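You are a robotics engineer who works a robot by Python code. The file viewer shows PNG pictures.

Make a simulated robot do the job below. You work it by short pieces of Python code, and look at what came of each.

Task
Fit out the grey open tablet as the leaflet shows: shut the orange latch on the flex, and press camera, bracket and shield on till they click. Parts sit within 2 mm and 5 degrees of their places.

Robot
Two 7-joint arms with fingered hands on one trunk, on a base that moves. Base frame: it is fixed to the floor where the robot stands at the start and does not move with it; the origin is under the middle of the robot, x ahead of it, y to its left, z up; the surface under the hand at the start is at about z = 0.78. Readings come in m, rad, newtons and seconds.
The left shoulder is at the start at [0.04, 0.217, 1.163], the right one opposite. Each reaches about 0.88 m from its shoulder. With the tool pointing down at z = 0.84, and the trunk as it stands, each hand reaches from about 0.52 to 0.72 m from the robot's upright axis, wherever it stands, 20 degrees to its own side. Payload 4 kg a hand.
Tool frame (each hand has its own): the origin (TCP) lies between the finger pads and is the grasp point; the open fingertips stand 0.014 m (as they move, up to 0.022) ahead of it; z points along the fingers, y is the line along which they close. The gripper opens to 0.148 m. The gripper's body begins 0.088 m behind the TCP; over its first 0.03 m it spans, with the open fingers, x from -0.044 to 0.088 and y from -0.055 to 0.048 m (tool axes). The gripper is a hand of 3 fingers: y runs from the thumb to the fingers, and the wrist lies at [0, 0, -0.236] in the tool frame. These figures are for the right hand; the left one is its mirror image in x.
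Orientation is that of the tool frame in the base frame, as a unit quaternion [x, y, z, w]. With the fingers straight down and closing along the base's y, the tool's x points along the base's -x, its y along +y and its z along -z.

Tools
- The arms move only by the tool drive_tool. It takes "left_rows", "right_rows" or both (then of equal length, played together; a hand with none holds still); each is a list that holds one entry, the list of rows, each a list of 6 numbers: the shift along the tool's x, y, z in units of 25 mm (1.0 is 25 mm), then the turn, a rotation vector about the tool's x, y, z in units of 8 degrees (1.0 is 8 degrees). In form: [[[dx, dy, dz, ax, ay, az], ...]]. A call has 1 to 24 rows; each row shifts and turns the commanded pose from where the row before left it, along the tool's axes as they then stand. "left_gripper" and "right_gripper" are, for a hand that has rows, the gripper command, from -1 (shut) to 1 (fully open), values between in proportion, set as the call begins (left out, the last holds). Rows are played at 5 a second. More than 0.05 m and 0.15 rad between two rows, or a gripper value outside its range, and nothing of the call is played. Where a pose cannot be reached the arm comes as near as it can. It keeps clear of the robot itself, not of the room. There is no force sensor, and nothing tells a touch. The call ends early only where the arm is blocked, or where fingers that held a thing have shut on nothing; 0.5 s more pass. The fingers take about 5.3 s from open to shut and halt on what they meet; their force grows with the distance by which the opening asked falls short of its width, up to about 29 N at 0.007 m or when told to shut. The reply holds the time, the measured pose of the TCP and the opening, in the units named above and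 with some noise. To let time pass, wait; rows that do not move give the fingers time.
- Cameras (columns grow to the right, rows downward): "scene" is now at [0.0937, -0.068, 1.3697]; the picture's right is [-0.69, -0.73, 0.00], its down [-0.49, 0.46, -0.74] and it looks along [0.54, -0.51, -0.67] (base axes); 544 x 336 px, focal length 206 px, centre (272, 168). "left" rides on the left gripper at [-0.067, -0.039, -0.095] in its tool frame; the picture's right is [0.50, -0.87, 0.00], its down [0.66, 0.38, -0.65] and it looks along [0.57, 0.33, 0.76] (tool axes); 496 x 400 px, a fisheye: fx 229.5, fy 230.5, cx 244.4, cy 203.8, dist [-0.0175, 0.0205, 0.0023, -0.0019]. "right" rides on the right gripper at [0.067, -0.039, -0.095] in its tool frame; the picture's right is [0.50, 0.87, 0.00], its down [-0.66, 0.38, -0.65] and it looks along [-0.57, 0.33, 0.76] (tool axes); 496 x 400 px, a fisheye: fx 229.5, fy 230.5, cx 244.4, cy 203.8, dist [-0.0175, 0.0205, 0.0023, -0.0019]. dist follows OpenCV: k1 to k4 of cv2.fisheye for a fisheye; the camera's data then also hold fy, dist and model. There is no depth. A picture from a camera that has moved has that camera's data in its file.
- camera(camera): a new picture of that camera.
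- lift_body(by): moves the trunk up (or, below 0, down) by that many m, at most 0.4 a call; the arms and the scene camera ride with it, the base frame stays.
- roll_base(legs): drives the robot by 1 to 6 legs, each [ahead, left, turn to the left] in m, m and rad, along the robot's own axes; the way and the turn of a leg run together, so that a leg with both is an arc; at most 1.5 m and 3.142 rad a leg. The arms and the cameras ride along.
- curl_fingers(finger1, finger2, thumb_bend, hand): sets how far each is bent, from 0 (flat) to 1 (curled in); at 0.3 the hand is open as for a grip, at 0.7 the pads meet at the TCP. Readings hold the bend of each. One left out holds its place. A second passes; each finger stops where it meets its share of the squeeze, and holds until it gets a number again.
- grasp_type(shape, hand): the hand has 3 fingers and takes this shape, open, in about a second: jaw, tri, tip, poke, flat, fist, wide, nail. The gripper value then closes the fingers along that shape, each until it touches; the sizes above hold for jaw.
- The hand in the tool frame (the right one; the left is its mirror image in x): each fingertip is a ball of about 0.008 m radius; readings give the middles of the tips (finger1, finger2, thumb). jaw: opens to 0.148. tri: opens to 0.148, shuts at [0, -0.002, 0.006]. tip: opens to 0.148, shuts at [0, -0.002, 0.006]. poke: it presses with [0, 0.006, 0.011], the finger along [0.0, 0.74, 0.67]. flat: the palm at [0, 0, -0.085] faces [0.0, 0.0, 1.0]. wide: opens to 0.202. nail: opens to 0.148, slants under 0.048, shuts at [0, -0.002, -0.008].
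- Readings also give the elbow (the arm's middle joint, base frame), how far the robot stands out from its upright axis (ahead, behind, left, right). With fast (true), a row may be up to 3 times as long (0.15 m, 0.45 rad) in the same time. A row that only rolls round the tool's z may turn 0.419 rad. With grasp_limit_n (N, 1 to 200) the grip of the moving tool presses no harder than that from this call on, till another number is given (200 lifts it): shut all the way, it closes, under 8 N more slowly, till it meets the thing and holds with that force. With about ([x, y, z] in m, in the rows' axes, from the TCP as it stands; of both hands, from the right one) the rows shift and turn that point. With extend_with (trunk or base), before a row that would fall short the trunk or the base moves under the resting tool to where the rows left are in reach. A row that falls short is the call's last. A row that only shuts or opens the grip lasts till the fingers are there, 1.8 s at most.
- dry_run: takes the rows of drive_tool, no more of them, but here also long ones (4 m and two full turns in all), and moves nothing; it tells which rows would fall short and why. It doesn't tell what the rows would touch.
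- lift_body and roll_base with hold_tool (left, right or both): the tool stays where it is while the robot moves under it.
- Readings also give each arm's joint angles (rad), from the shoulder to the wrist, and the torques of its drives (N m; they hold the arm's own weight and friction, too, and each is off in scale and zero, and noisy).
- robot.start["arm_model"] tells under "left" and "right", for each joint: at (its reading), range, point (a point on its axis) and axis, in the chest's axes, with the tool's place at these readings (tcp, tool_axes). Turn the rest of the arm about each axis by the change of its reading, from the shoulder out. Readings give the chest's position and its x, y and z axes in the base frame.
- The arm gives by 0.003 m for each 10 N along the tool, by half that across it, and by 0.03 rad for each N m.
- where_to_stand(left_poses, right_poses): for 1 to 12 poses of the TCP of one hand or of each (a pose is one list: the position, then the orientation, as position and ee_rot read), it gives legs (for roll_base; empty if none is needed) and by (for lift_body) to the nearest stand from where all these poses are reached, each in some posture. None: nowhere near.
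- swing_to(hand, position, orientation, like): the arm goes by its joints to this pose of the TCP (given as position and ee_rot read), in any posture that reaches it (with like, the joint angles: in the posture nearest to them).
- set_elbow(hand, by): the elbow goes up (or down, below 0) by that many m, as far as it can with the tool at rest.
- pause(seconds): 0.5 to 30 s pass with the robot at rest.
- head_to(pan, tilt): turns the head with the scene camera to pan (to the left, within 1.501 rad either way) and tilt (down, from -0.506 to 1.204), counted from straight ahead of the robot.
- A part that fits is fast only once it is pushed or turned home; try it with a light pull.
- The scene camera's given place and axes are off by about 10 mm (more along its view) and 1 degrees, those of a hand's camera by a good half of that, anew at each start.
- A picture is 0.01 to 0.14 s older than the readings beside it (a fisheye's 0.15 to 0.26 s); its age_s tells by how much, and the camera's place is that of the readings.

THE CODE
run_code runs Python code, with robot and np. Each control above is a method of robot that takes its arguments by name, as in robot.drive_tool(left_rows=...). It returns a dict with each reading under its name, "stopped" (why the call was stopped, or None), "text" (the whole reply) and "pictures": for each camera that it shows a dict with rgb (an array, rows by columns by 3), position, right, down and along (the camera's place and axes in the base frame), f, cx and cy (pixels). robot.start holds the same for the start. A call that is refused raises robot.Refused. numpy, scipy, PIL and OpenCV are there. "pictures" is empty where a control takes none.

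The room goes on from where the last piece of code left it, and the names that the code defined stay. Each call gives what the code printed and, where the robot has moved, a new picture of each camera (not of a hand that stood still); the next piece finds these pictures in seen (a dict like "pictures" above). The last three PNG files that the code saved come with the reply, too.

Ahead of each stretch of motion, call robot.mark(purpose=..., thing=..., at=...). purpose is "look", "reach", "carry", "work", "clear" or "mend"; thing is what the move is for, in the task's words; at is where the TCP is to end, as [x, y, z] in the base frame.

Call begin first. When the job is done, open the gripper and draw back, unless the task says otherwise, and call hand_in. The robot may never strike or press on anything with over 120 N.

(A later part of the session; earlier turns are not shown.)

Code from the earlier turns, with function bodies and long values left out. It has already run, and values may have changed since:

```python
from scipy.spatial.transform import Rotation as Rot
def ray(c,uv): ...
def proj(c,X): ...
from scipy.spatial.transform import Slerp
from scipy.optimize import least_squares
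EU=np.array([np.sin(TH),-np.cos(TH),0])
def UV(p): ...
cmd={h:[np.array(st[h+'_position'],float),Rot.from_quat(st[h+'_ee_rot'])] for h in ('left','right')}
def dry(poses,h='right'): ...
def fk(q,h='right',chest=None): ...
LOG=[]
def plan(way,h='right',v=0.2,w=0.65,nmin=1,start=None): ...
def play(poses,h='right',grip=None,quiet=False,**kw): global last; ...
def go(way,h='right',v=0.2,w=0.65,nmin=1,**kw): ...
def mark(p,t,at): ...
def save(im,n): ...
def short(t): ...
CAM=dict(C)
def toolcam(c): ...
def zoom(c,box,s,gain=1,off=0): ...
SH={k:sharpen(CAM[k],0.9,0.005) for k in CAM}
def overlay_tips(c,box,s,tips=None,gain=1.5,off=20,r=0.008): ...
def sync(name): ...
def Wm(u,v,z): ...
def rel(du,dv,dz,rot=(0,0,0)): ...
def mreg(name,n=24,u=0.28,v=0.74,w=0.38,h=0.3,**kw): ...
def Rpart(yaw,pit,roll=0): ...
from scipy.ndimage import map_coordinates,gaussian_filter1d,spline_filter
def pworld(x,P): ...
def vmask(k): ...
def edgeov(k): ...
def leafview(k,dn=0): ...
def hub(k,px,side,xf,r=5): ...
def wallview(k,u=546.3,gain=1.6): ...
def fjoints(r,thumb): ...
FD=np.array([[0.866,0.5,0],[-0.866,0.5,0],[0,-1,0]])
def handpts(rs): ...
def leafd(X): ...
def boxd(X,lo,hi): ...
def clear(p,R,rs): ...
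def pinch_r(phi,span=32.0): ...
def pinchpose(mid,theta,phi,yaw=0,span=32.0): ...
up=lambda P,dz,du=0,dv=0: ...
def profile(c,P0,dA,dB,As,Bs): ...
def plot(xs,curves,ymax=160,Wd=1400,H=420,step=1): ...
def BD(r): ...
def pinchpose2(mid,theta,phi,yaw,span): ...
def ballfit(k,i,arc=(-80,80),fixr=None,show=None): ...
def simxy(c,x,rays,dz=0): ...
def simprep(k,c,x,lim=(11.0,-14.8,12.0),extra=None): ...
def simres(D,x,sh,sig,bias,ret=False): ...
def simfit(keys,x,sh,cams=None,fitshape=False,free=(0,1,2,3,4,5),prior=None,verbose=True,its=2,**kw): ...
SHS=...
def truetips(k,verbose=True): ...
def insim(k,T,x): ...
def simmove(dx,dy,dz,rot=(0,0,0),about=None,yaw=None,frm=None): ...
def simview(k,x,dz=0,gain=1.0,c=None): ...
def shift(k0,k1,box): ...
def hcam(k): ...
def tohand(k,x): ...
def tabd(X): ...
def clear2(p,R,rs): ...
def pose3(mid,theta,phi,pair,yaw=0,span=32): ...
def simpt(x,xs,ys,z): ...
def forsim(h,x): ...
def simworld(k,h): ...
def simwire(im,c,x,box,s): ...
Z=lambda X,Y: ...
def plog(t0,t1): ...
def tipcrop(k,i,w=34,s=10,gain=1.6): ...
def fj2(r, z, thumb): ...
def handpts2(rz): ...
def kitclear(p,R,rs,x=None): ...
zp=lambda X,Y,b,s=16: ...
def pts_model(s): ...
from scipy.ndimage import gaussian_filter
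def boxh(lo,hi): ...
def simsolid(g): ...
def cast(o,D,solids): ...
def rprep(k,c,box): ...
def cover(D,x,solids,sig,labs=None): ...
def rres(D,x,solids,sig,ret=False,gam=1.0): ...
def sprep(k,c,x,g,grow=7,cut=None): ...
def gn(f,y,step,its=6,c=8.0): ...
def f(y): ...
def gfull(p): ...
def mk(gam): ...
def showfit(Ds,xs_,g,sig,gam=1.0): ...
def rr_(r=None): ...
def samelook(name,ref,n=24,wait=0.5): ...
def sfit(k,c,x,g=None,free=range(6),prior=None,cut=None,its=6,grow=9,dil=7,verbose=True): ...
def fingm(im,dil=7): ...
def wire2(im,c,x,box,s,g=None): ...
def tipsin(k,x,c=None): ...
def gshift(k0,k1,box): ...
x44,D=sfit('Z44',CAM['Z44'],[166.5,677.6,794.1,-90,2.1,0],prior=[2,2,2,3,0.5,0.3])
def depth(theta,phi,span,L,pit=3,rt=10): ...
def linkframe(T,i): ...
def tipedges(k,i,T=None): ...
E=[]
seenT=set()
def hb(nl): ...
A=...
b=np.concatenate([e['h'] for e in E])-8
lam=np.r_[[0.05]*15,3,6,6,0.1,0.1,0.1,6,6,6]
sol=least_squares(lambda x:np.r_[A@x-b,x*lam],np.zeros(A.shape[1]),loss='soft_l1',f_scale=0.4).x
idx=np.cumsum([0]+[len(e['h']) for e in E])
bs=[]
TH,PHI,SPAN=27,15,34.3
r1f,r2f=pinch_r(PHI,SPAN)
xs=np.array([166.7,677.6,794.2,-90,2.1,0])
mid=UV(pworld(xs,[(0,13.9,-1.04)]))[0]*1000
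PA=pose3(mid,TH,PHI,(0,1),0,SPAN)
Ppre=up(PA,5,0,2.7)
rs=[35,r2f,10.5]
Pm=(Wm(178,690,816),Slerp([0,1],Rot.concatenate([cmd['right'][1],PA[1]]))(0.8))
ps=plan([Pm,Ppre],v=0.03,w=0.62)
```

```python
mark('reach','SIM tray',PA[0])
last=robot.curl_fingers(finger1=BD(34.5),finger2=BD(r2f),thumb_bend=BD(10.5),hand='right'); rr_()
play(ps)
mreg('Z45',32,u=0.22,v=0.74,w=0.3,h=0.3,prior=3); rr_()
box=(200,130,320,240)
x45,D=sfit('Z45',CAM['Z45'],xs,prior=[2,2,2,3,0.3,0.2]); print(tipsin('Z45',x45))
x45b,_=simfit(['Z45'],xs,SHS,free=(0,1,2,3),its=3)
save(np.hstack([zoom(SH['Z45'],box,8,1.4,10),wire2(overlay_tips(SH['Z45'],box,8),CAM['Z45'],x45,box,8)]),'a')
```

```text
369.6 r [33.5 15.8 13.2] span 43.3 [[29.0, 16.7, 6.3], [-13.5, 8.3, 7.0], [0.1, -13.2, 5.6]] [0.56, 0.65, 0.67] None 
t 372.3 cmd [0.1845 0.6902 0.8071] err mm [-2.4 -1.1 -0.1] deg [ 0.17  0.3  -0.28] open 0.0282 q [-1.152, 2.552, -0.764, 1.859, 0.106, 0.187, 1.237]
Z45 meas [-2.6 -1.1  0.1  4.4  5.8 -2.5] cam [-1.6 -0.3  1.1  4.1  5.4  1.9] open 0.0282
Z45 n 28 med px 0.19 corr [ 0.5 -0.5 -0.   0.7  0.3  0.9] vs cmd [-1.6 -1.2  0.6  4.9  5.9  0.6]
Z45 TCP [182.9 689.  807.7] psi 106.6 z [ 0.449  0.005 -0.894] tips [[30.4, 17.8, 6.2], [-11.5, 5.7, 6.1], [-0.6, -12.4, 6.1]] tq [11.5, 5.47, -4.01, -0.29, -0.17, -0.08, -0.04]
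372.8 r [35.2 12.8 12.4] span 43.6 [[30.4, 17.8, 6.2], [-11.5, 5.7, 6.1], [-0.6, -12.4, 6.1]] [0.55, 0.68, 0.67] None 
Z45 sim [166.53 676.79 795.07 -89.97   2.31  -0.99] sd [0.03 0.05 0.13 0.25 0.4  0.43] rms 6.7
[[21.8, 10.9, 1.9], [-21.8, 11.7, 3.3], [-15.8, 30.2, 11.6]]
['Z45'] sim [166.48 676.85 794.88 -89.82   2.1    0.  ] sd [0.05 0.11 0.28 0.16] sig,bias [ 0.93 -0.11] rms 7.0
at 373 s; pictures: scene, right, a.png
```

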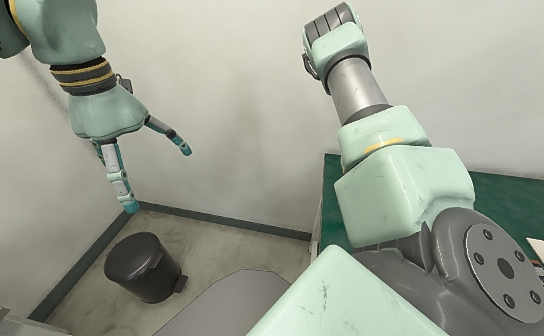

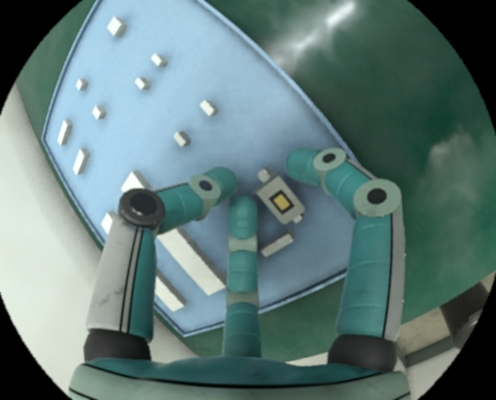

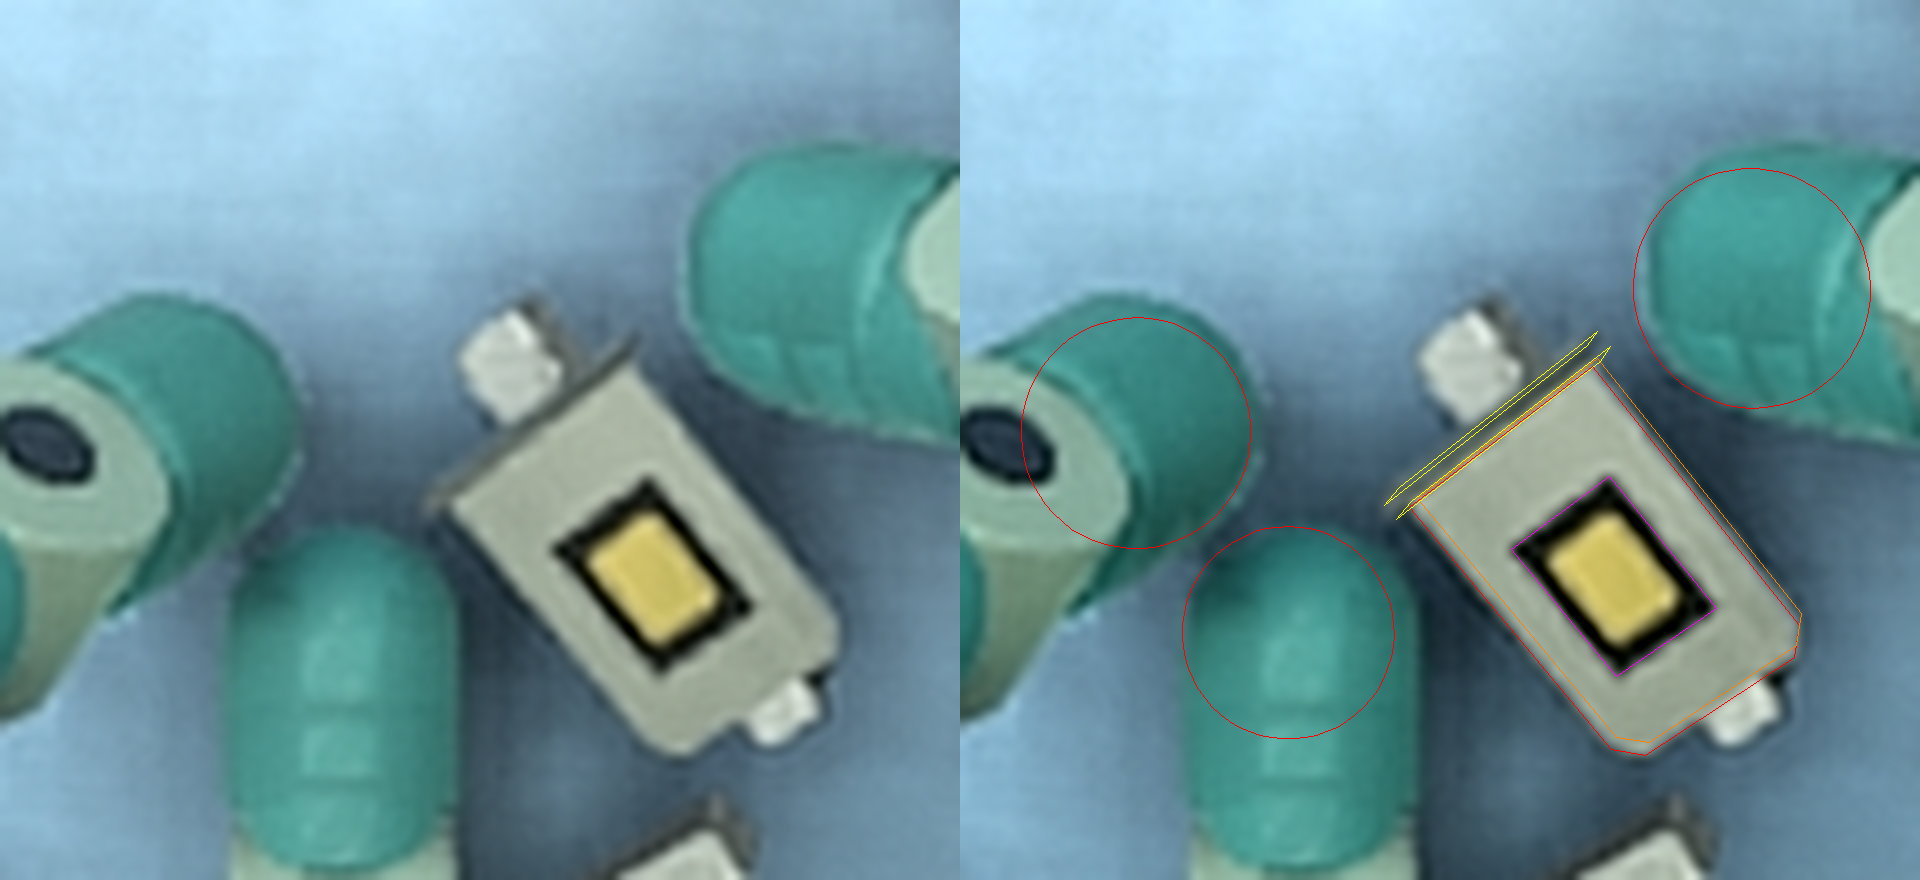

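```python
def tipfit(k,i,pr=(0.7,0.4,0.45),verbose=True):
    T0=np.array(CAM[k]['rd']['right_fingertips'])[i]*1000; e=tipedges(k,i); nl=e['n']@e['F'].T
    A_=np.c_[hb(nl),np.full(len(nl),i==2),(i==2)*nl[:,:2],e['n'],np.cross(e['T'],e['n'])/100]; res=e['h']-8-A_@sol
    B=np.stack([FD[i],np.cross([0,0,1.],FD[i]),[0,0,1.]]); t0=B@T0; c0=np.array([t0[0],0.3*t0[1],5.9+0.4*(t0[2]-5.9)])
    s=least_squares(lambda t:np.r_[(e['n']@(B.T@(t-t0))-res)/0.6,(t-c0)/np.array(pr)],t0,loss='soft_l1')
    if verbose: print(k,'f',i,'read',t0.round(1),'fit r,lat,z',s.x.round(2),'frac',round(e['frac'],2),'rms',(s.fun[:-3].std()*0.6).round(2))
    T=B.T@s.x; return T+sol[18:21]+np.cross(sol[21:24],T)/100
def tin(k,T,x,c=None):
    c=c or CAM[k]; return (UV(Rpart(*x[3:6]).inv().apply(c['tp']+c['tR'].apply(np.array(T)/1000)-Wm(*x[:3])))*1000).round(2)
for k in ['Z33','Z35','Z36','Z43','Z44']:
    for i in range(3):
        try: tipfit(k,i)
        except Exception as ex: print(k,i,'fail')
T45=[tipfit('Z45',i) for i in range(3)]
xS=np.array([166.5,677.2,794.3,-89.9,2.1,0]); x45,D=sfit('Z45',CAM['Z45'],xS,free=(0,1,3)); print(tin('Z45',T45,x45))
print(tin('Z33',[tipfit('Z33',i,verbose=False) for i in range(2)],sfit('Z33',CAM['Z33'],[143.8,699.8,793.6,-2,0,0],free=(0,1,3))[0]))
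# faceplate size from this view
pS=np.array([9.0,12.7,1.85,2.1,0.95,13.3,1.4,10.0,4.79,6.24,3.31,4.32,0.1])*0.99; fr=[0,1,5,6,7]
def f(y):
    p=pS.copy(); p[fr]=y[3:]; xx=x45.copy(); xx[[0,1,3]]=y[:3]; return rres(D,xx,simsolid(gfull(p)),1.0)
y,sd,rms=gn(f,np.r_[x45[[0,1,3]],pS[fr]],[.1,.1,.5]+[.1]*5); print(y.round(2),sd.round(2),rms)
save(simview('Z45',x45,0.9,1.5),'a')
```

```text
Z33 f 0 read [30.   0.5  5.8] fit r,lat,z [30.2   0.22  5.85] frac 0.75 rms 0.21
Z33 f 1 read [15.8  0.3  5.8] fit r,lat,z [15.77  0.07  5.84] frac 0.69 rms 0.09
Z33 f 2 read [11.5  0.5  6. ] fit r,lat,z [11.75  0.    5.88] frac 0.92 rms 0.14
Z35 f 0 read [23.4 -0.3  6.4] fit r,lat,z [23.24 -0.32  6.27] frac 0.69 rms 0.18
Z35 1 fail
Z35 f 2 read [11.5  0.5  6. ] fit r,lat,z [11.8   0.01  5.9 ] frac 0.84 rms 0.16
Z36 f 0 read [24.2  0.2  5.6] fit r,lat,z [24.32  0.42  5.69] frac 0.82 rms 0.26
Z36 f 1 read [24.3 -0.3  6.6] fit r,lat,z [23.72  0.13  6.36] frac 0.9 rms 0.08
Z36 f 2 read [24.2  0.   6.6] fit r,lat,z [23.81 -0.06  6.12] frac 0.92 rms 0.14
Z43 f 0 read [25. -0.  6.] fit r,lat,z [23.43 -0.07  5.97] frac 0.63 rms 0.18
Z43 f 1 read [23.3  0.9  6.2] fit r,lat,z [23.31  0.32  6.05] frac 0.92 rms 0.09
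Z43 f 2 read [21.8  0.2  6.2] fit r,lat,z [23.41 -0.02  6.05] frac 0.88 rms 0.1
Z44 f 0 read [25. -0.  6.] fit r,lat,z [23.92 -0.    5.93] frac 0.75 rms 0.14
Z44 f 1 read [23.3  0.9  6.2] fit r,lat,z [23.34  0.33  6.05] frac 0.92 rms 0.1
Z44 f 2 read [21.8  0.2  6.2] fit r,lat,z [23.16 -0.07  5.95] frac 0.73 rms 0.13
Z45 f 0 read [35.2  0.2  6.2] fit r,lat,z [35.66 -0.09  6.12] frac 0.86 rms 0.26
Z45 f 1 read [12.8  0.8  6.1] fit r,lat,z [12.36  0.07  6.14] frac 0.59 rms 0.12
Z45 f 2 read [12.4 -0.6  6.1] fit r,lat,z [12.12 -0.1   5.94] frac 0.65 rms 0.25
Z45 sim [166.4  677.07 794.3  -89.99   2.1    0.  ] sd [0.02 0.02 0.22] rms 6.74
[[ 22.37  10.72   2.91]
 [-20.89  11.29   3.17]
 [-15.25  29.67  11.92]]
Z33 sim [144.1  699.9  793.6   -2.43   0.     0.  ] sd [0.01 0.01 0.09] rms 4.51
[[ 20.62  12.98   0.56]
 [-19.81  13.2    0.15]]
[166.38 677.08 -89.88   8.78  12.13  13.5    1.73  10.29] [0.02 0.02 0.21 0.07 0.17 0.11 0.17 0.26] 6.467985431922961
at 373 s; pictures: a.png
```

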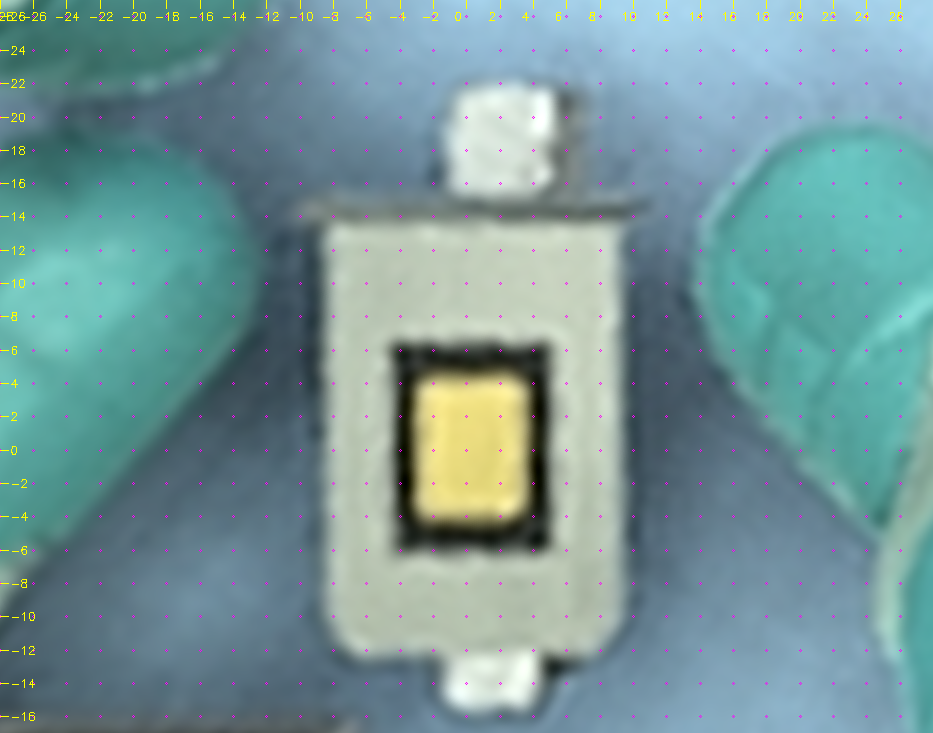

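```python
for k in ['Z9','Z37','Z39','Z40','Z41','Z42','Z34']:
    for i in range(2):
        try: tipfit(k,i,pr=(3,0.4,0.45))
        except Exception as ex: print(k,i,'fail')
def hubdot(k,i,lat=10.0):
    c=CAM[k]; ct=toolcam(c); T=np.array(c['rd']['right_fingertips'])[i]*1000; J=fjoints(np.hypot(*T[:2]),i==2); L=np.cross([0,0,1.],FD[i]); L*=np.sign(L@ct['position']); o=[]
    for j,l in ((2,lat),(1,lat+1)):
        q=proj(ct,(J[j,0]*FD[i]+[0,0,J[j,1]]+l*L)/1000)[0]; g=gaussian_filter(c['rgbf'][...,1],2.0); x0,y0=q.round().astype(int)-9
        w=g[y0:y0+19,x0:x0+19]; yy,xx=np.unravel_index(w.argmin(),w.shape); x0+=xx-8; y0+=yy-8
        w=c['rgbf'][y0:y0+17,x0:x0+17,1]; m=np.clip((np.percentile(w,70)*0.8-w)/(np.percentile(w,70)*0.8-w.min()*1.2),0,1); yy,xx=np.mgrid[0:17,0:17]; m=m*(np.hypot(yy-8,xx-8)<8)
        q=np.array([x0+(m*xx).sum()/m.sum(),y0+(m*yy).sum()/m.sum()]); d=ray(ct,q)[0]; oo=ct['position']*1000; X=oo+d*(l-oo@L)/(d@L); o+=[X@FD[i],X[2]]
    return np.round(o,2)
for k in ['X8','Y6','Z45','Z33','Z9','Z36','Z43','Z35','Z37','Z39','Z41']: print(k,np.hypot(*CAM[k]['rd']['right_fingertips'][0][:2]).round(4),CAM[k]['rd']['right_bend'],hubdot(k,0),hubdot(k,2))
box=(200,180,290,290)
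save(np.hstack([overlay_tips(SH[k],box,5) for k in ['Z33','Z45','Z41','Z35']]),'a')
```

```text
Z9 f 0 read [29.  -0.2  4.9] fit r,lat,z [27.93  0.17  5.2 ] frac 0.57 rms 0.5
Z9 f 1 read [14.   0.6  6. ] fit r,lat,z [13.62 -0.16  5.87] frac 0.63 rms 0.28
Z37 f 0 read [17.4  0.2  6.7] fit r,lat,z [19.22  0.1   6.24] frac 0.47 rms 0.28
Z37 f 1 read [17.1  0.8  6.6] fit r,lat,z [17.94  0.22  6.18] frac 0.47 rms 0.18
Z39 f 0 read [10.  -0.   5.8] fit r,lat,z [ 9.33 -0.26  5.87] frac 0.67 rms 0.51
Z39 f 1 read [ 9.8 -0.6  5.2] fit r,lat,z [11.87  0.16  5.59] frac 0.27 rms 0.29
Z40 f 0 read [10.  -0.   5.8] fit r,lat,z [8.77 0.11 5.61] frac 0.49 rms 0.31
Z40 1 fail
Z41 f 0 read [10.  -0.   5.8] fit r,lat,z [9.23 0.06 5.59] frac 0.55 rms 0.47
Z41 1 fail
Z42 f 0 read [10.  -0.   5.8] fit r,lat,z [8.83 0.07 5.53] frac 0.51 rms 0.6
Z42 f 1 read [ 9.8 -0.6  5.2] fit r,lat,z [12.26  0.2   5.59] frac 0.43 rms 0.44
Z34 f 0 read [23.4 -0.3  6.4] fit r,lat,z [23.23 -0.32  6.28] frac 0.69 rms 0.17
Z34 1 fail
X8 0.0403 [0.52, 0.52, 0.52] [ 53.79 -14.64  61.91 -47.91] [ 47.6  -17.93  57.57 -47.81]
Y6 0.0384 [0.53, 0.53, 0.53] [ 52.17 -14.46  59.91 -46.78] [ 46.3  -17.62  57.17 -45.42]
Z45 0.0352 [0.55, 0.68, 0.67] [ 50.04 -13.57  58.2  -46.28] [ 23.64 -15.9   45.62 -41.25]
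Z33 0.03 [0.58, 0.66, 0.68] [ 45.44 -13.25  56.2  -44.14] [ 23.19 -15.71  48.3  -42.34]
Z9 0.029 [0.59, 0.67, 0.67] [ 44.39 -13.03  55.21 -43.51] [ 25.01 -16.04  41.91 -44.21]
Z36 0.0243 [0.61, 0.62, 0.62] [ 40.39 -12.75  52.31 -43.71] [ 33.79 -16.32  47.87 -45.25]
Z43 0.025 [0.61, 0.62, 0.62] [ 39.83 -12.38  51.78 -43.65] [ 33.51 -16.21  47.78 -44.64]
Z35 0.0234 [0.62, 0.69, 0.68] [ 38.96 -11.86  50.14 -43.21] [ 23.19 -15.73  48.3  -42.34]
Z37 0.0174 [0.65, 0.65, 0.62] [ 35.   -12.01  48.02 -42.65] [ 33.79 -16.31  47.87 -45.22]
Z39 0.01 [0.69, 0.69, 0.62] [ 27.02 -11.88  42.38 -41.94] [ 33.86 -16.2   48.07 -44.84]
Z41 0.01 [0.69, 0.69, 0.62] [ 27.04 -11.88  42.27 -41.69] [ 33.85 -16.24  48.29 -44.45]
at 373 s; pictures: a.png
```

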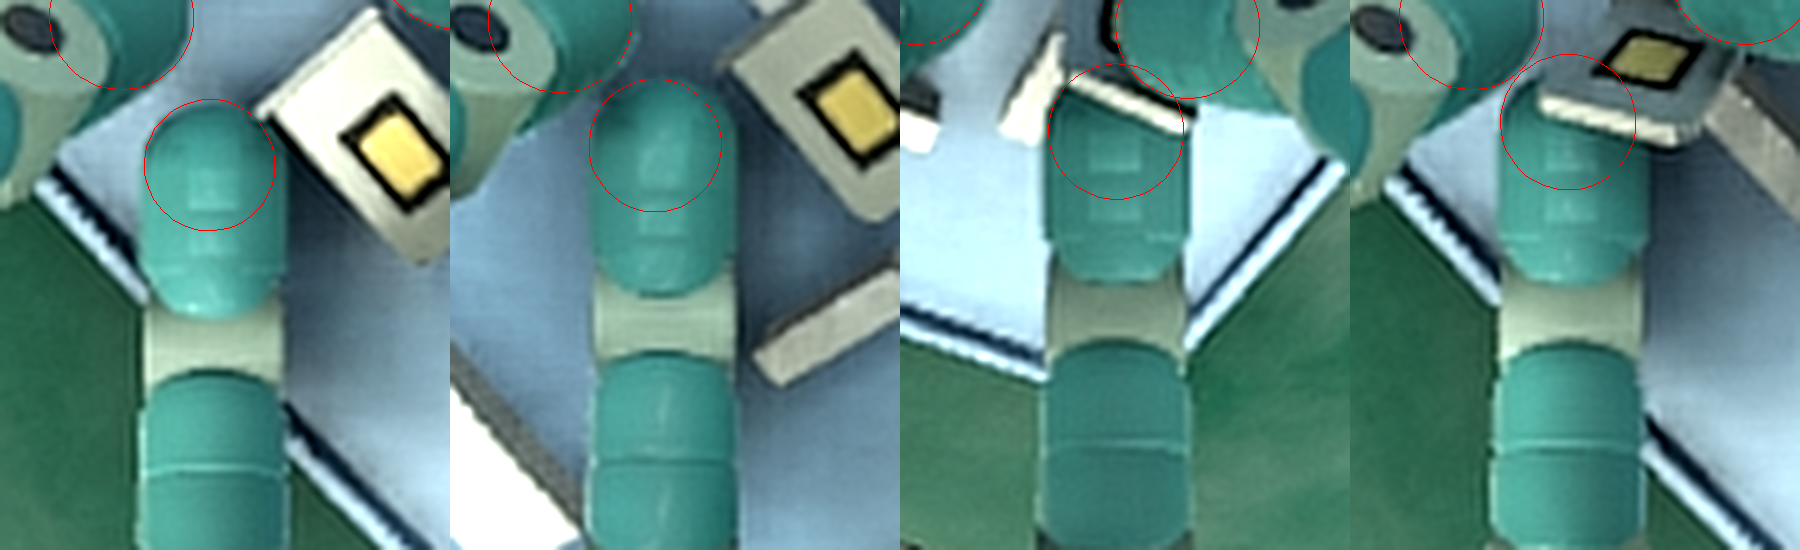

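```python
def f1at(T,r):
    T0=T-sol[18:21]; return T+FD[0]*(r-T0@FD[0])
def aim(k,T1,T2,x,y=14.35,z=-0.85,x2=-19.3):
    # correction (to be put on top of cmd) that sets the line f2->f1 along the faceplate
    c=CAM[k]; A=c['tp']+c['tR'].apply(T1/1000); B=c['tp']+c['tR'].apply(T2/1000); Bt=pworld(x,[(x2,y,z)])[0]; ex=Rpart(*x[3:6]).apply(EU)
    d=(A-B)/np.linalg.norm(A-B); Q=Rot.from_rotvec(np.cross(d,ex)); pt=Bt+Q.apply(c['tp']-B)
    print('move',(UV(pt-c['tp'])*1000).round(2),'rot',np.degrees(UV(Q.as_rotvec())).round(2))
    return pt-c['tp'],Q
print(tin('Z45',[f1at(T45[0],27.6),T45[1]],x45))
dp,Q=aim('Z45',f1at(T45[0],27.6),T45[1],x45,z=-0.6,x2=-19.6)
last=robot.curl_fingers(finger1=BD(31.0),hand='right'); rr_()
go([(cmd['right'][0]+dp,Q*cmd['right'][1])],v=0.01,nmin=3,grasp_limit_n=3)
def simlook(k,x,z=794.3,ref=None,wait=0.5,n=32):
    if ref: samelook(k,ref,n,wait)
    else: mreg(k,n,u=0.22,v=0.74,w=0.3,h=0.3,prior=3); rr_()
    xf,_=sfit(k,CAM[k],x,prior=[2,2,2,3,0.3,0.2]); x=np.array(x); x[2]=z; x,_=sfit(k,CAM[k],x,free=(0,1,3))
    T=[tipfit(k,i) for i in range(2)]; print(tin(k,T+[f1at(T[0],27.6)],x),hubdot(k,0))
    box=(200,130,320,240); save(np.hstack([zoom(SH[k],box,8,1.4,10),wire2(overlay_tips(SH[k],box,8,np.array(T)/1000),CAM[k],x,box,8)]),'a')
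    return x,T
x46,T46=simlook('Z46',x45)
```

```text
[[ 14.57  12.62   3.82]
 [-20.89  11.29   3.17]]
move [ 2.86 -1.67 -3.83] rot [ 1.13  0.   -2.11]
373.6 r [32.2 12.8 12.4] span 40.8 [[27.9, 16.1, 6.5], [-11.5, 5.7, 6.1], [-0.6, -12.4, 6.1]] [0.57, 0.68, 0.67] None 
t 374.8 cmd [0.1873 0.6885 0.8033] err mm [-1.7 -0.7  1.4] deg [ 0.03  0.06 -0.06] open 0.0246 q [-1.154, 2.534, -0.75, 1.857, -0.017, 0.175, 1.401]
Z46 meas [-1.8 -0.5  1.3  0.6 -0.9  1.1] cam [-1.2  0.4  0.9  3.3  0.5  0.5] open 0.0245
Z46 n 30 med px 0.16 corr [ 0.4 -1.1 -0.9 -0.5 -3.8 -0. ] vs cmd [-1.1 -1.1  0.2  1.4 -4.   0.8]
Z46 TCP [186.2 687.4 803.5] psi 104.1 z [ 0.458  0.003 -0.889] tips [[27.9, 15.5, 5.1], [-11.5, 5.7, 6.1], [-0.6, -12.4, 6.1]] tq [10.87, 5.34, -3.69, -0.72, -0.13, -0.23, -0.07]
375.3 r [31.9 12.8 12.4] span 40.6 [[27.9, 15.5, 5.1], [-11.5, 5.7, 6.1], [-0.6, -12.4, 6.1]] [0.57, 0.68, 0.67] None 
Z46 sim [166.44 676.83 794.55 -90.37   3.32  -0.03] sd [0.02 0.05 0.11 0.22 0.4  0.25] rms 6.0
Z46 sim [166.4  676.94 794.3  -89.85   2.1    0.  ] sd [0.02 0.02 0.17] rms 5.99
Z46 f 0 read [31.9 -0.5  5.1] fit r,lat,z [32.27 -0.79  5.84] frac 0.71 rms 0.26
Z46 f 1 read [12.8  0.8  6.1] fit r,lat,z [12.29  0.09  6.14] frac 0.51 rms 0.57
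[[ 20.41  14.06  -1.  ]
 [-19.73  14.98  -1.03]
 [ 15.94  15.34  -0.4 ]] [ 47.32 -12.52  56.66 -45.34]
at 375 s; pictures: scene, right, a.png
```

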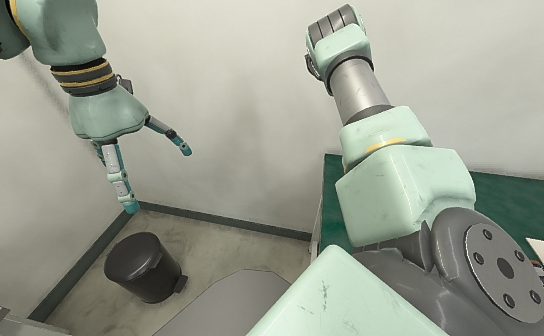

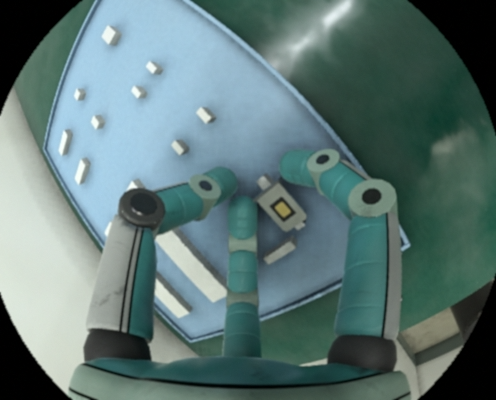

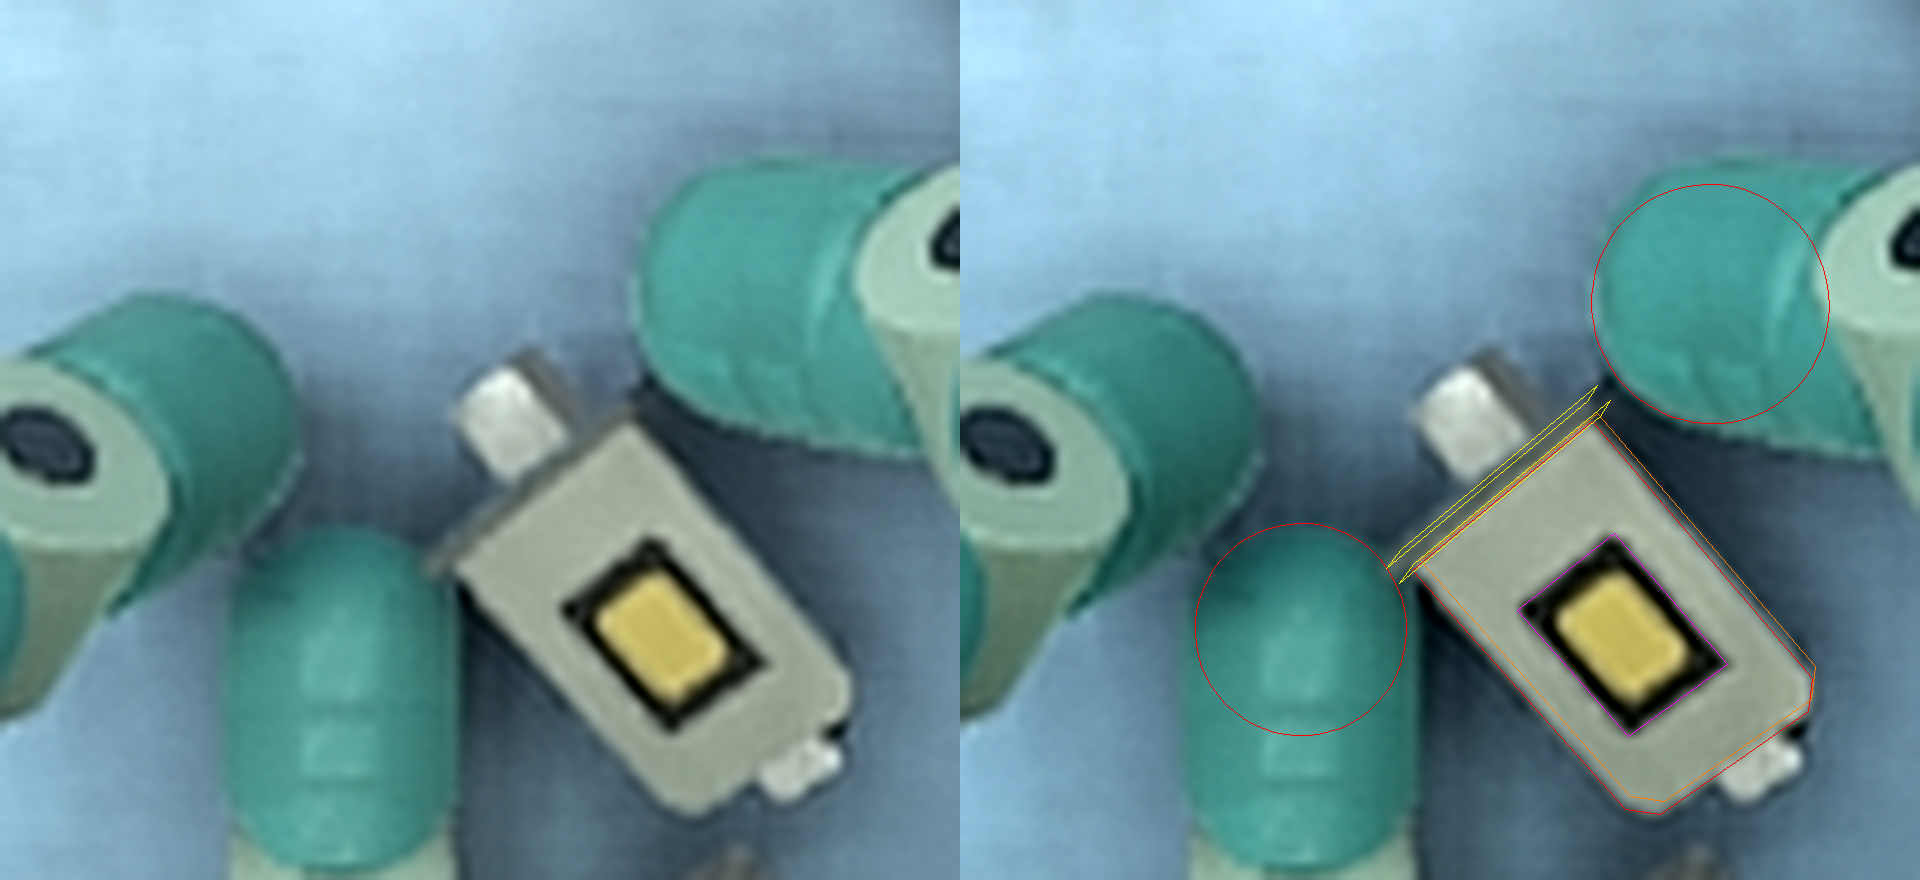

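```python
go([rel(-0.9,-1.0,0.7,(-0.5,0,0))],v=0.005,nmin=2)
x47,T47=simlook('Z47',x46)
```

```text
t 375.9 cmd [0.1864 0.6875 0.804 ] err mm [ 0.3 -0.6  0.4] deg [ 0.34 -0.1  -0.1 ] open 0.0245 q [-1.152, 2.534, -0.75, 1.859, -0.017, 0.173, 1.4]
Z47 meas [ 0.2 -0.6  0.5  6.  -1.8 -1.8] cam [ 0.7 -0.3  1.6 10.4  0.1  0.5] open 0.0245
Z47 n 27 med px 0.23 corr [-0.7 -0.6 -0.5  0.5 -0.7 -0.9] vs cmd [-0.2 -1.1  0.5  8.7 -1.6 -1.6]
Z47 TCP [186.2 686.5 804.5] psi 104.0 z [ 0.455  0.    -0.89 ] tips [[27.9, 16.0, 5.9], [-11.5, 5.7, 6.1], [-0.6, -12.4, 6.1]] tq [10.82, 6.22, -3.42, -0.47, -0.17, -0.03, 0.02]
376.4 r [32.2 12.8 12.4] span 40.7 [[27.9, 16.0, 5.9], [-11.5, 5.7, 6.1], [-0.6, -12.4, 6.1]] [0.57, 0.68, 0.67] None 
Z47 sim [166.15 676.69 795.01 -90.21   2.68  -0.19] sd [0.03 0.05 0.11 0.22 0.38 0.27] rms 5.94
Z47 sim [166.03 677.   794.3  -89.87   2.1    0.  ] sd [0.02 0.02 0.2 ] rms 5.99
Z47 f 0 read [32.2 -0.1  5.9] fit r,lat,z [32.07 -0.43  6.09] frac 0.8 rms 0.25
Z47 f 1 read [12.8  0.8  6.1] fit r,lat,z [12.56  0.26  6.21] frac 0.47 rms 0.8
[[ 21.09  14.2   -0.27]
 [-19.06  15.32  -0.1 ]
 [ 16.81  15.43   0.3 ]] [ 47.21 -12.74  56.44 -45.29]
at 376 s; pictures: scene, a.png
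```

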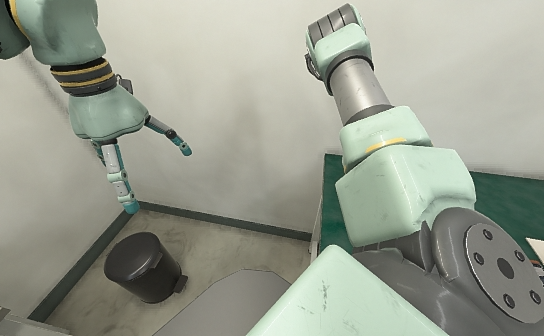

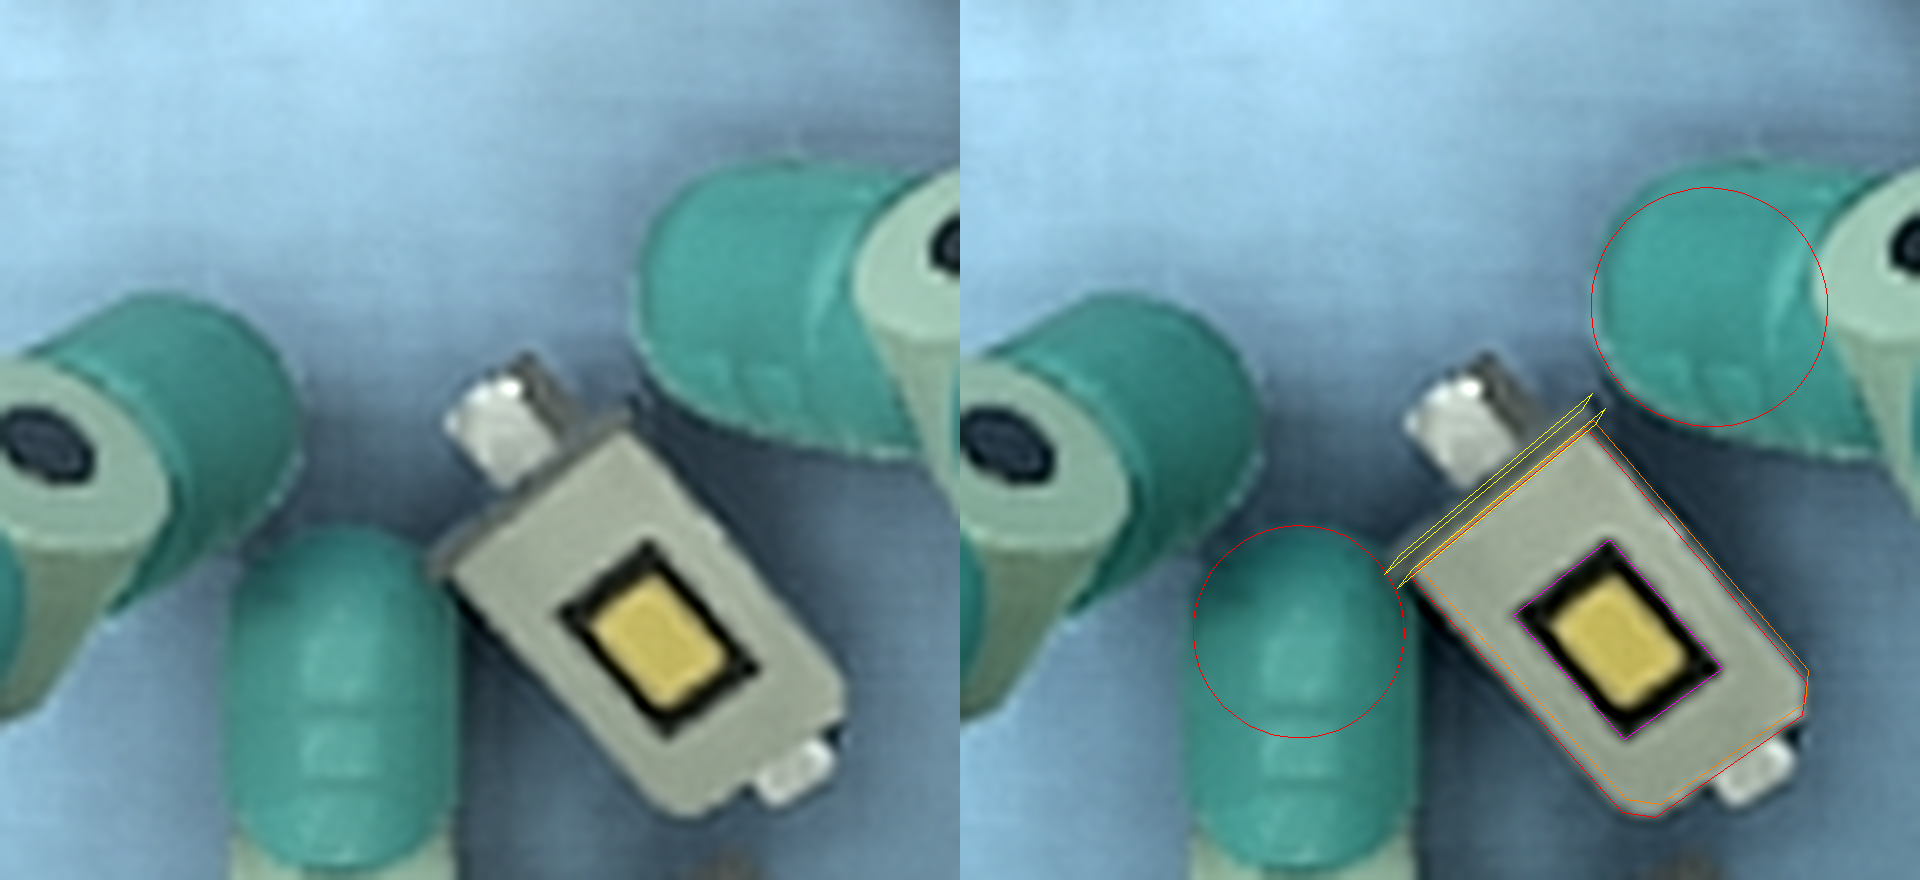

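```python
def jac(q):
    q=np.array(q,float); p,R,_=fk(q); R=R if isinstance(R,Rot) else Rot.from_matrix(R); J=[]
    for i in range(7):
        p2,R2,_=fk(q+1e-5*np.eye(7)[i]); R2=R2 if isinstance(R2,Rot) else Rot.from_matrix(R2); J.append(np.r_[UV(p2-p),UV((R2*R.inv()).as_rotvec())]/1e-5)
    return np.array(J).T
J=jac(last['right_joint angles']); print(J.round(2))
for h_,cm,r in LOG[-12:]:
    e=np.r_[UV(np.array(r['right_position'])-cm[0]),UV((Rot.from_quat(r['right_ee_rot'])*cm[1].inv()).as_rotvec())]*1000
    print(r['time_s'],(UV(cm[0])*1000).round(1),e.round(1),r['right_joint angles'],r['right_joint torques'],r['chest position'])
```

```text
[[-0.29 -0.29 -0.46  0.09 -0.03  0.01  0.  ]
 [ 0.2   0.24 -0.06 -0.5  -0.   -0.2   0.  ]
 [ 0.13  0.17 -0.23 -0.04 -0.02  0.    0.  ]
 [ 0.57  0.33 -0.29 -0.88  0.43 -0.55  0.45]
 [ 0.82 -0.23  0.9  -0.12  0.15 -0.04  0.  ]
 [-0.    0.91  0.33 -0.45 -0.89 -0.84 -0.89]]
346.4 [136.6 718.6 818.1] [-0.1 -1.5  0.8 -4.2  2.8 -4.2] [-0.702, 2.213, -0.84, 2.171, -0.037, -0.768, 0.077] [5.86, 12.14, -0.21, 0.31, 0.02, -0.58, -0.03] [0.0805, 0.0143, 1.1636]
349.7 [136.9 719.3 804.6] [ 1.  -0.3  0.8  4.1  4.2  1.8] [-0.752, 2.189, -0.785, 2.145, 0.014, -0.78, 0.07] [6.09, 11.69, -0.57, 0.45, -0.14, -0.59, -0.06] [0.0805, 0.0143, 1.1636]
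350.4 [136.9 719.3 804.6] [ 1.  -0.4  0.9  3.   1.9  4.1] [-0.752, 2.189, -0.785, 2.145, 0.014, -0.78, 0.07] [6.58, 12.45, -0.88, 0.65, -0.1, -0.48, -0.03] [0.0805, 0.0144, 1.1636]
355.1 [143.9 717.2 811. ] [ 0.3  1.1  1.1  7.6 -2.6 -3.1] [-0.482, 2.105, -0.803, 1.751, -0.714, 0.4, -0.436] [6.34, 15.97, 1.81, -1.65, -0.14, -0.12, 0.04] [0.0806, 0.0142, 1.1636]
359.7 [144.8 719.4 823.6] [-1.2 -1.9 -1.1  3.7 -1.2  1.7] [-0.44, 2.124, -0.831, 1.761, -0.71, 0.421, -0.454] [5.34, 16.88, 1.66, -2.18, -0.11, -0.02, -0.02] [0.0806, 0.0142, 1.1636]
362.0 [183.6 680.4 821.3] [ 0.6 -1.5 -0.5  2.3 -6.3 -5.9] [-0.45, 2.171, -0.99, 1.881, -0.398, 0.253, -0.012] [4.75, 16.74, 0.51, -0.85, -0.03, -0.21, 0.03] [0.0805, 0.0141, 1.1636]
363.2 [183.6 680.9 818.5] [ 0.5 -2.1  0.5  2.3 -6.3 -4.7] [-0.457, 2.164, -0.984, 1.874, -0.4, 0.253, -0.012] [4.58, 15.94, 0.49, -1.62, -0.11, -0.21, 0.05] [0.0805, 0.0141, 1.1636]
365.8 [178.6 689.2 819.5] [-0.3 -2.1 -0.8  2.3 -6.3 -4.7] [-0.48, 2.166, -0.953, 1.852, -0.401, 0.276, -0.007] [5.31, 16.92, 0.66, -1.59, -0.12, -0.06, 0.05] [0.0806, 0.0142, 1.1636]
367.8 [165.1 689.9 820.3] [ 0.4 -1.1 -0.3  2.3 -6.3 -4.7] [-0.517, 2.185, -0.911, 1.861, -0.393, 0.271, 0.017] [5.68, 16.28, 0.43, -1.67, -0.07, -0.02, 0.05] [0.0806, 0.0143, 1.1636]
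372.3 [184.5 690.2 807.1] [-2.4 -1.1 -0.1  3.   5.3 -4.9] [-1.152, 2.552, -0.764, 1.859, 0.106, 0.187, 1.237] [11.72, 6.68, -3.76, -0.69, -0.32, -0.05, -0.01] [0.0803, 0.0155, 1.1626]
374.8 [187.3 688.5 803.3] [-1.7 -0.7  1.4  0.6  1.  -1. ] [-1.154, 2.534, -0.75, 1.857, -0.017, 0.175, 1.401] [10.6, 4.92, -3.18, -0.79, -0.17, -0.24, 0.02] [0.0792, 0.0163, 1.1633]
375.9 [186.4 687.5 804. ] [ 0.3 -0.6  0.4  6.  -1.8 -1.8] [-1.152, 2.534, -0.75, 1.859, -0.017, 0.173, 1.4] [10.97, 6.32, -3.74, -0.72, -0.24, 0.03, -0.03] [0.0795, 0.0162, 1.1633]
at 376 s; pictures: none, as the robot has not moved
```

```python
LG=[(cm,r) for h_,cm,r in LOG if h_=='right']
def vdiff(a,b): return np.r_[UV(a[0]-b[0]),UV((a[1]*b[1].inv()).as_rotvec())]
# views by time
VT=sorted([(CAM[k]['rd']['time_s'],k) for k in CAM if 'rd' in CAM[k] and 'cmd' in CAM[k] and 'tp' in CAM[k] and 'time_s' in CAM[k]['rd']])
rows=[]
for i in range(1,len(LG)):
    (c0,r0),(c1,r1)=LG[i-1],LG[i]; dx=vdiff(c1,c0); q0,q1=np.array(r0['right_joint angles']),np.array(r1['right_joint angles'])
    if 1e-6<np.linalg.norm(dx[:3])<0.008 and np.linalg.norm(dx[3:])<0.05:
        J=jac((q0+q1)/2); dqc=np.linalg.pinv(J)@dx
        print(r1['time_s'],'cmd',(dx*1000).round(1),'got',(J@(q1-q0)*1000).round(1),'dqc',(dqc*1000).round(0),'dq',((q1-q0)*1000).round(0)) if r1['time_s']>180 else 0
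```

```text
195.0 cmd [-5.   0.2 -0.5 -0.6 -0.6 -1.4] got [-4.3 -0.1 -0.1 -0.7 -0.8  0.7] dqc [-13.  -0.  21.  14.  34.  -1. -24.] dq [-12.   0.  18.  13.  29.  -2. -23.]
201.9 cmd [ 0.   0.  -1.5  0.   0.   0. ] got [-0.2 -0.  -1.4  0.8 -1.5 -1.8] dqc [-3. -3.  5. -2. -1.  3. -1.] dq [-3. -2.  5.  0.  0.  6. -1.]
209.5 cmd [-0.2  0.1 -0.8  1.4 -3.3 -0.5] got [-0.6  0.4 -0.8 -0.2 -0.5  0.7] dqc [-11.  -3.   7.   2.  27.  -6. -19.] dq [-4. -2.  5.  0.  9.  0. -7.]
213.2 cmd [ 0.  -0.1 -5.  -1.4  3.3  0.5] got [ 1.   1.4 -3.8  0.6  9.2  0.6] dqc [ -1. -15.   0.  -8.  13.  -5.  -9.] dq [ 23. -10. -14. -16. -38.   5.  30.]
216.0 cmd [ 0.   0.  -1.6  0.   0.   0. ] got [ 0.5  1.4  0.5  2.2 -0.2  0.6] dqc [-3. -5.  2. -2. 10. -3. -7.] dq [ 4.  2. -1. -3. -9.  3.  7.]
217.9 cmd [0. 0. 7. 0. 0. 0.] got [ 1.6  0.7  7.1 -0.3 -2.   0. ] dqc [  9.  22.  -5.   8. -54.  11.  43.] dq [ 16.  23.  -9.   3. -68.  18.  52.]
224.5 cmd [ 0.2 -0.  -0.3  0.   0.  -1.7] got [-1.   0.1 -1.1 -1.4  1.9  1.1] dqc [-0. -1. -1. -1.  1. -1.  1.] dq [ 0. -4.  3. -3. -2.  3. -2.]
226.8 cmd [ 0.1  0.1 -2.1  0.   0.  -1.7] got [-0.6 -0.9 -1.2 -1.   7.6  7.7] dqc [-1. -5.  0. -4. -2. -2.  2.] dq [  5.  -1.  -9.   0.  14.  -7. -16.]
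239.8 cmd [ 0.   0.  -1.1  0.   0.   0. ] got [-0.3 -0.6 -2.1 -1.2  1.  -0.7] dqc [-0. -2. -1. -1. -1. -2.  1.] dq [ 0. -4. -2. -1.  0. -3.  2.]
248.0 cmd [ 0.6 -0.1 -0.5 -5.   1.1 11.9] got [ 0.2  0.8 -0.8 -0.  -8.8 18.6] dqc [  9.   5.   3.  -5.  -5.  20. -19.] dq [-22. -21.  -5.   4.  -7. -35.  19.]
248.8 cmd [ 0.  -0.3 -0.3  0.  -0.   3.5] got [-1.1  0.4 -0.2 -0.9  2.9  8.8] dqc [ 1. -1. -2.  0. -2. -2. -1.] dq [  5.   3.   3.   0.  -4.   9. -10.]
267.6 cmd [-0.1 -1.2 -0.4 24.3  4.5  1.7] got [-0.7 -0.9 -0.2 22.7  1.  -0.6] dqc [ 14.  16. -17.   6.  -6. -27.  -2.] dq [  1.   5. -17.  10.  -4. -42.  14.]
268.6 cmd [ 0.4 -0.3  0.2  0.   0.   2.6] got [ 0.4 -0.1 -0.  -1.5  1.6  6.3] dqc [ 2.  3. -0. -1. -2.  3. -5.] dq [  6.   5.   2.  -3.  -3.  12. -12.]
271.8 cmd [ 3.1 -5.6  1.3 -3.   0.8  0.8] got [ 3.8 -5.1  0.2 -0.3 -1.3  0.8] dqc [ 17.  22.  -8.  -4.  -6.  23. -27.] dq [ 15.  16. -13.  -6.  -4.  11. -21.]
282.8 cmd [-1.7  0.4 -2.6  0.   0.   0. ] got [-0.2  1.7 -0.4  5.8 -5.7 -0.4] dqc [-1. -8. -2. -2.  3. -8.  3.] dq [-15.  -5.   9.   0.   6. -14.   3.]
286.0 cmd [ 1.9 -0.4  1.2  4.1 -3.5 -0.9] got [-0.4 -0.6 -0.3 -2.3  1.8  0. ] dqc [-2.  5. -1.  4. -0. -5. -0.] dq [ 3.  0. -2.  0. -1.  3.  0.]
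289.8 cmd [0.  0.  0.5 0.  0.  0. ] got [ 0.8 -0.2  0.7  0.2 -1.4 -2. ] dqc [-2.  1.  2.  1.  0.  1. -0.] dq [-5.  2.  3.  2.  1. -2.  2.]
292.2 cmd [1.5 0.3 7.  0.  0.  0. ] got [ 1.3 -0.7  4.7 -2.  -0.3  0.3] dqc [-15.  16.  21.   7.  -1.  14.  -3.] dq [-11.  12.  14.   6.  -1.  11.  -2.]
304.1 cmd [ 0.5  0.6 -7.8 -0.  -0.   0. ] got [-0.   0.3 -6.4 -0.3 -0.4  9.1] dqc [-20. -18.  15. -14.  -8.  -7.   8.] dq [-16. -15.  14. -10. -12.  -5.   3.]
304.8 cmd [ 0.  0. -1.  0.  0.  0.] got [-0.2  0.4 -0.1  1.5  0.4 -0.6] dqc [-3. -2.  2. -1. -1. -1.  1.] dq [-1.  0.  1.  0.  0. -2.  2.]
307.5 cmd [0.  0.  5.5 0.  0.  0. ] got [ 1.1 -0.9  4.2 -1.6 -2.1 -0. ] dqc [ 15.  12. -12.   7.   6.   7.  -8.] dq [ 12.  10. -12.   7.   5.   5.  -7.]
308.9 cmd [-1.4  0.1  3.9  0.3  1.   1.5] got [-0.8  1.6  2.9  2.6  1.2 -0.7] dqc [ 7.  9. -3.  7.  3.  4. -3.] dq [ 7.  5. -2.  0.  2.  5. -3.]
312.2 cmd [ -0.2   0.3   0.    0.    0.  -14. ] got [-1.   1.8  0.  -0.   1.4 -6.3] dqc [-4.  1.  2. -1.  5. -0. 11.] dq [-3. -2.  7. -7.  0.  7.  3.]
314.2 cmd [-2.1  1.6  0.1  0.   0.   0. ] got [-2.7  1.2 -0.5 -1.6 -0.1 -5.5] dqc [-9.  0. 13. -4. -3.  5.  4.] dq [-14.   0.  17.  -4.  -3.   5.  11.]
319.8 cmd [-0.1  0.4 -0.2  0.   0.   0. ] got [-0.1  0.3 -0.5  3.8  0.4 -3.5] dqc [-1. -1.  2. -2. -1.  2. -0.] dq [-2.  0.  0.  2.  1. -8.  7.]
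322.0 cmd [0. 0. 7. 0. 0. 0.] got [ 0.4 -0.6  6.3  0.  -0.5  1.1] dqc [ 22.  15. -18.  10.   7.   8. -10.] dq [ 21.  14. -19.  11.   7.   5.  -9.]
332.0 cmd [  0.4   0.6  -3.7   9.4  14.3 -18.9] got [ -1.4   2.3  -4.1   5.4   9.1 -18.6] dqc [  9. -18.  -3.  -1.   8. -17.   8.] dq [ -9. -12.  12. -10.   9.  -7.  11.]
363.2 cmd [ 0.   0.5 -2.8  0.   0.   0. ] got [ 0.2  0.8 -2.7 -0.9  0.3  1.6] dqc [-8. -6.  6. -5. -0. -3.  2.] dq [-7. -7.  6. -7. -2.  0.  0.]
374.8 cmd [  2.9  -1.7  -3.8  19.8   0.  -36.8] got [  3.4  -1.9  -4.4  16.8  -3.9 -38.5] dqc [-10.  -7.   4.   2.  24. -16.  25.] dq [  -2.  -18.   14.   -2. -123.  -12.  164.]
375.9 cmd [-0.9 -1.   0.7 -8.7  0.  -0. ] got [-0.4 -0.2  0.2  0.   1.5  1.7] dqc [ 2.  2.  0. -2. -5. 14. -5.] dq [ 2.  0.  0.  2.  0. -2. -1.]
at 376 s; pictures: none, as the robot has not moved
```

```python
J=jac(last['right_joint angles']); print((np.linalg.pinv(J)@np.array([-1.05,-0.2,-0.55,0,0,0])).round(1))
go([rel(-1.05,-0.2,-0.55)],v=0.005,nmin=2)
x48,T48=simlook('Z48',x47)
print(tin('Z48',[T45[1]],x48))
```

```text
[-2.3  2.   2.4  0.2  1.4 -0.3  1.7]
t 377.2 cmd [0.1854 0.6873 0.8034] err mm [-1.  -1.2  1.1] deg [ 0.34 -0.1  -0.1 ] open 0.0243 q [-1.154, 2.539, -0.749, 1.861, -0.016, 0.175, 1.401]
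Z48 meas [-1.2 -1.1  1.2  6.  -1.8 -1.8] cam [-1.3 -1.   2.3 10.3  0.9  0.6] open 0.0243
Z48 n 26 med px 0.2 corr [ 0.5 -0.3 -0.5 -2.1  3.   4.4] vs cmd [-0.8 -1.3  1.2  6.   2.5  3.8]
Z48 TCP [184.6 686.  804.7] psi 104.4 z [ 0.452  0.    -0.892] tips [[27.9, 14.2, 6.2], [-11.5, 5.7, 6.1], [-0.6, -12.4, 6.1]] tq [11.21, 5.9, -3.93, -0.31, -0.19, -0.04, -0.01]
377.7 r [31.3 12.8 12.4] span 40.3 [[27.9, 14.2, 6.2], [-11.5, 5.7, 6.1], [-0.6, -12.4, 6.1]] [0.57, 0.68, 0.67] None 
Z48 sim [166.36 676.37 795.26 -90.32   2.5   -0.11] sd [0.03 0.06 0.14 0.26 0.41 0.27] rms 6.53
Z48 sim [166.2  676.78 794.3  -90.15   2.1    0.  ] sd [0.02 0.02 0.24] rms 6.59
Z48 f 0 read [31.3 -1.7  6.2] fit r,lat,z [31.66 -0.51  6.03] frac 0.75 rms 0.25
Z48 f 1 read [12.8  0.8  6.1] fit r,lat,z [12.03  0.    6.16] frac 0.53 rms 0.58
[[ 20.98  12.84   0.19]
 [-18.25  13.53   0.25]
 [ 17.08  13.92   0.7 ]] [ 46.9  -12.71  56.35 -45.3 ]
[[-18.53  13.36   0.19]]
at 378 s; pictures: scene, a.png
```

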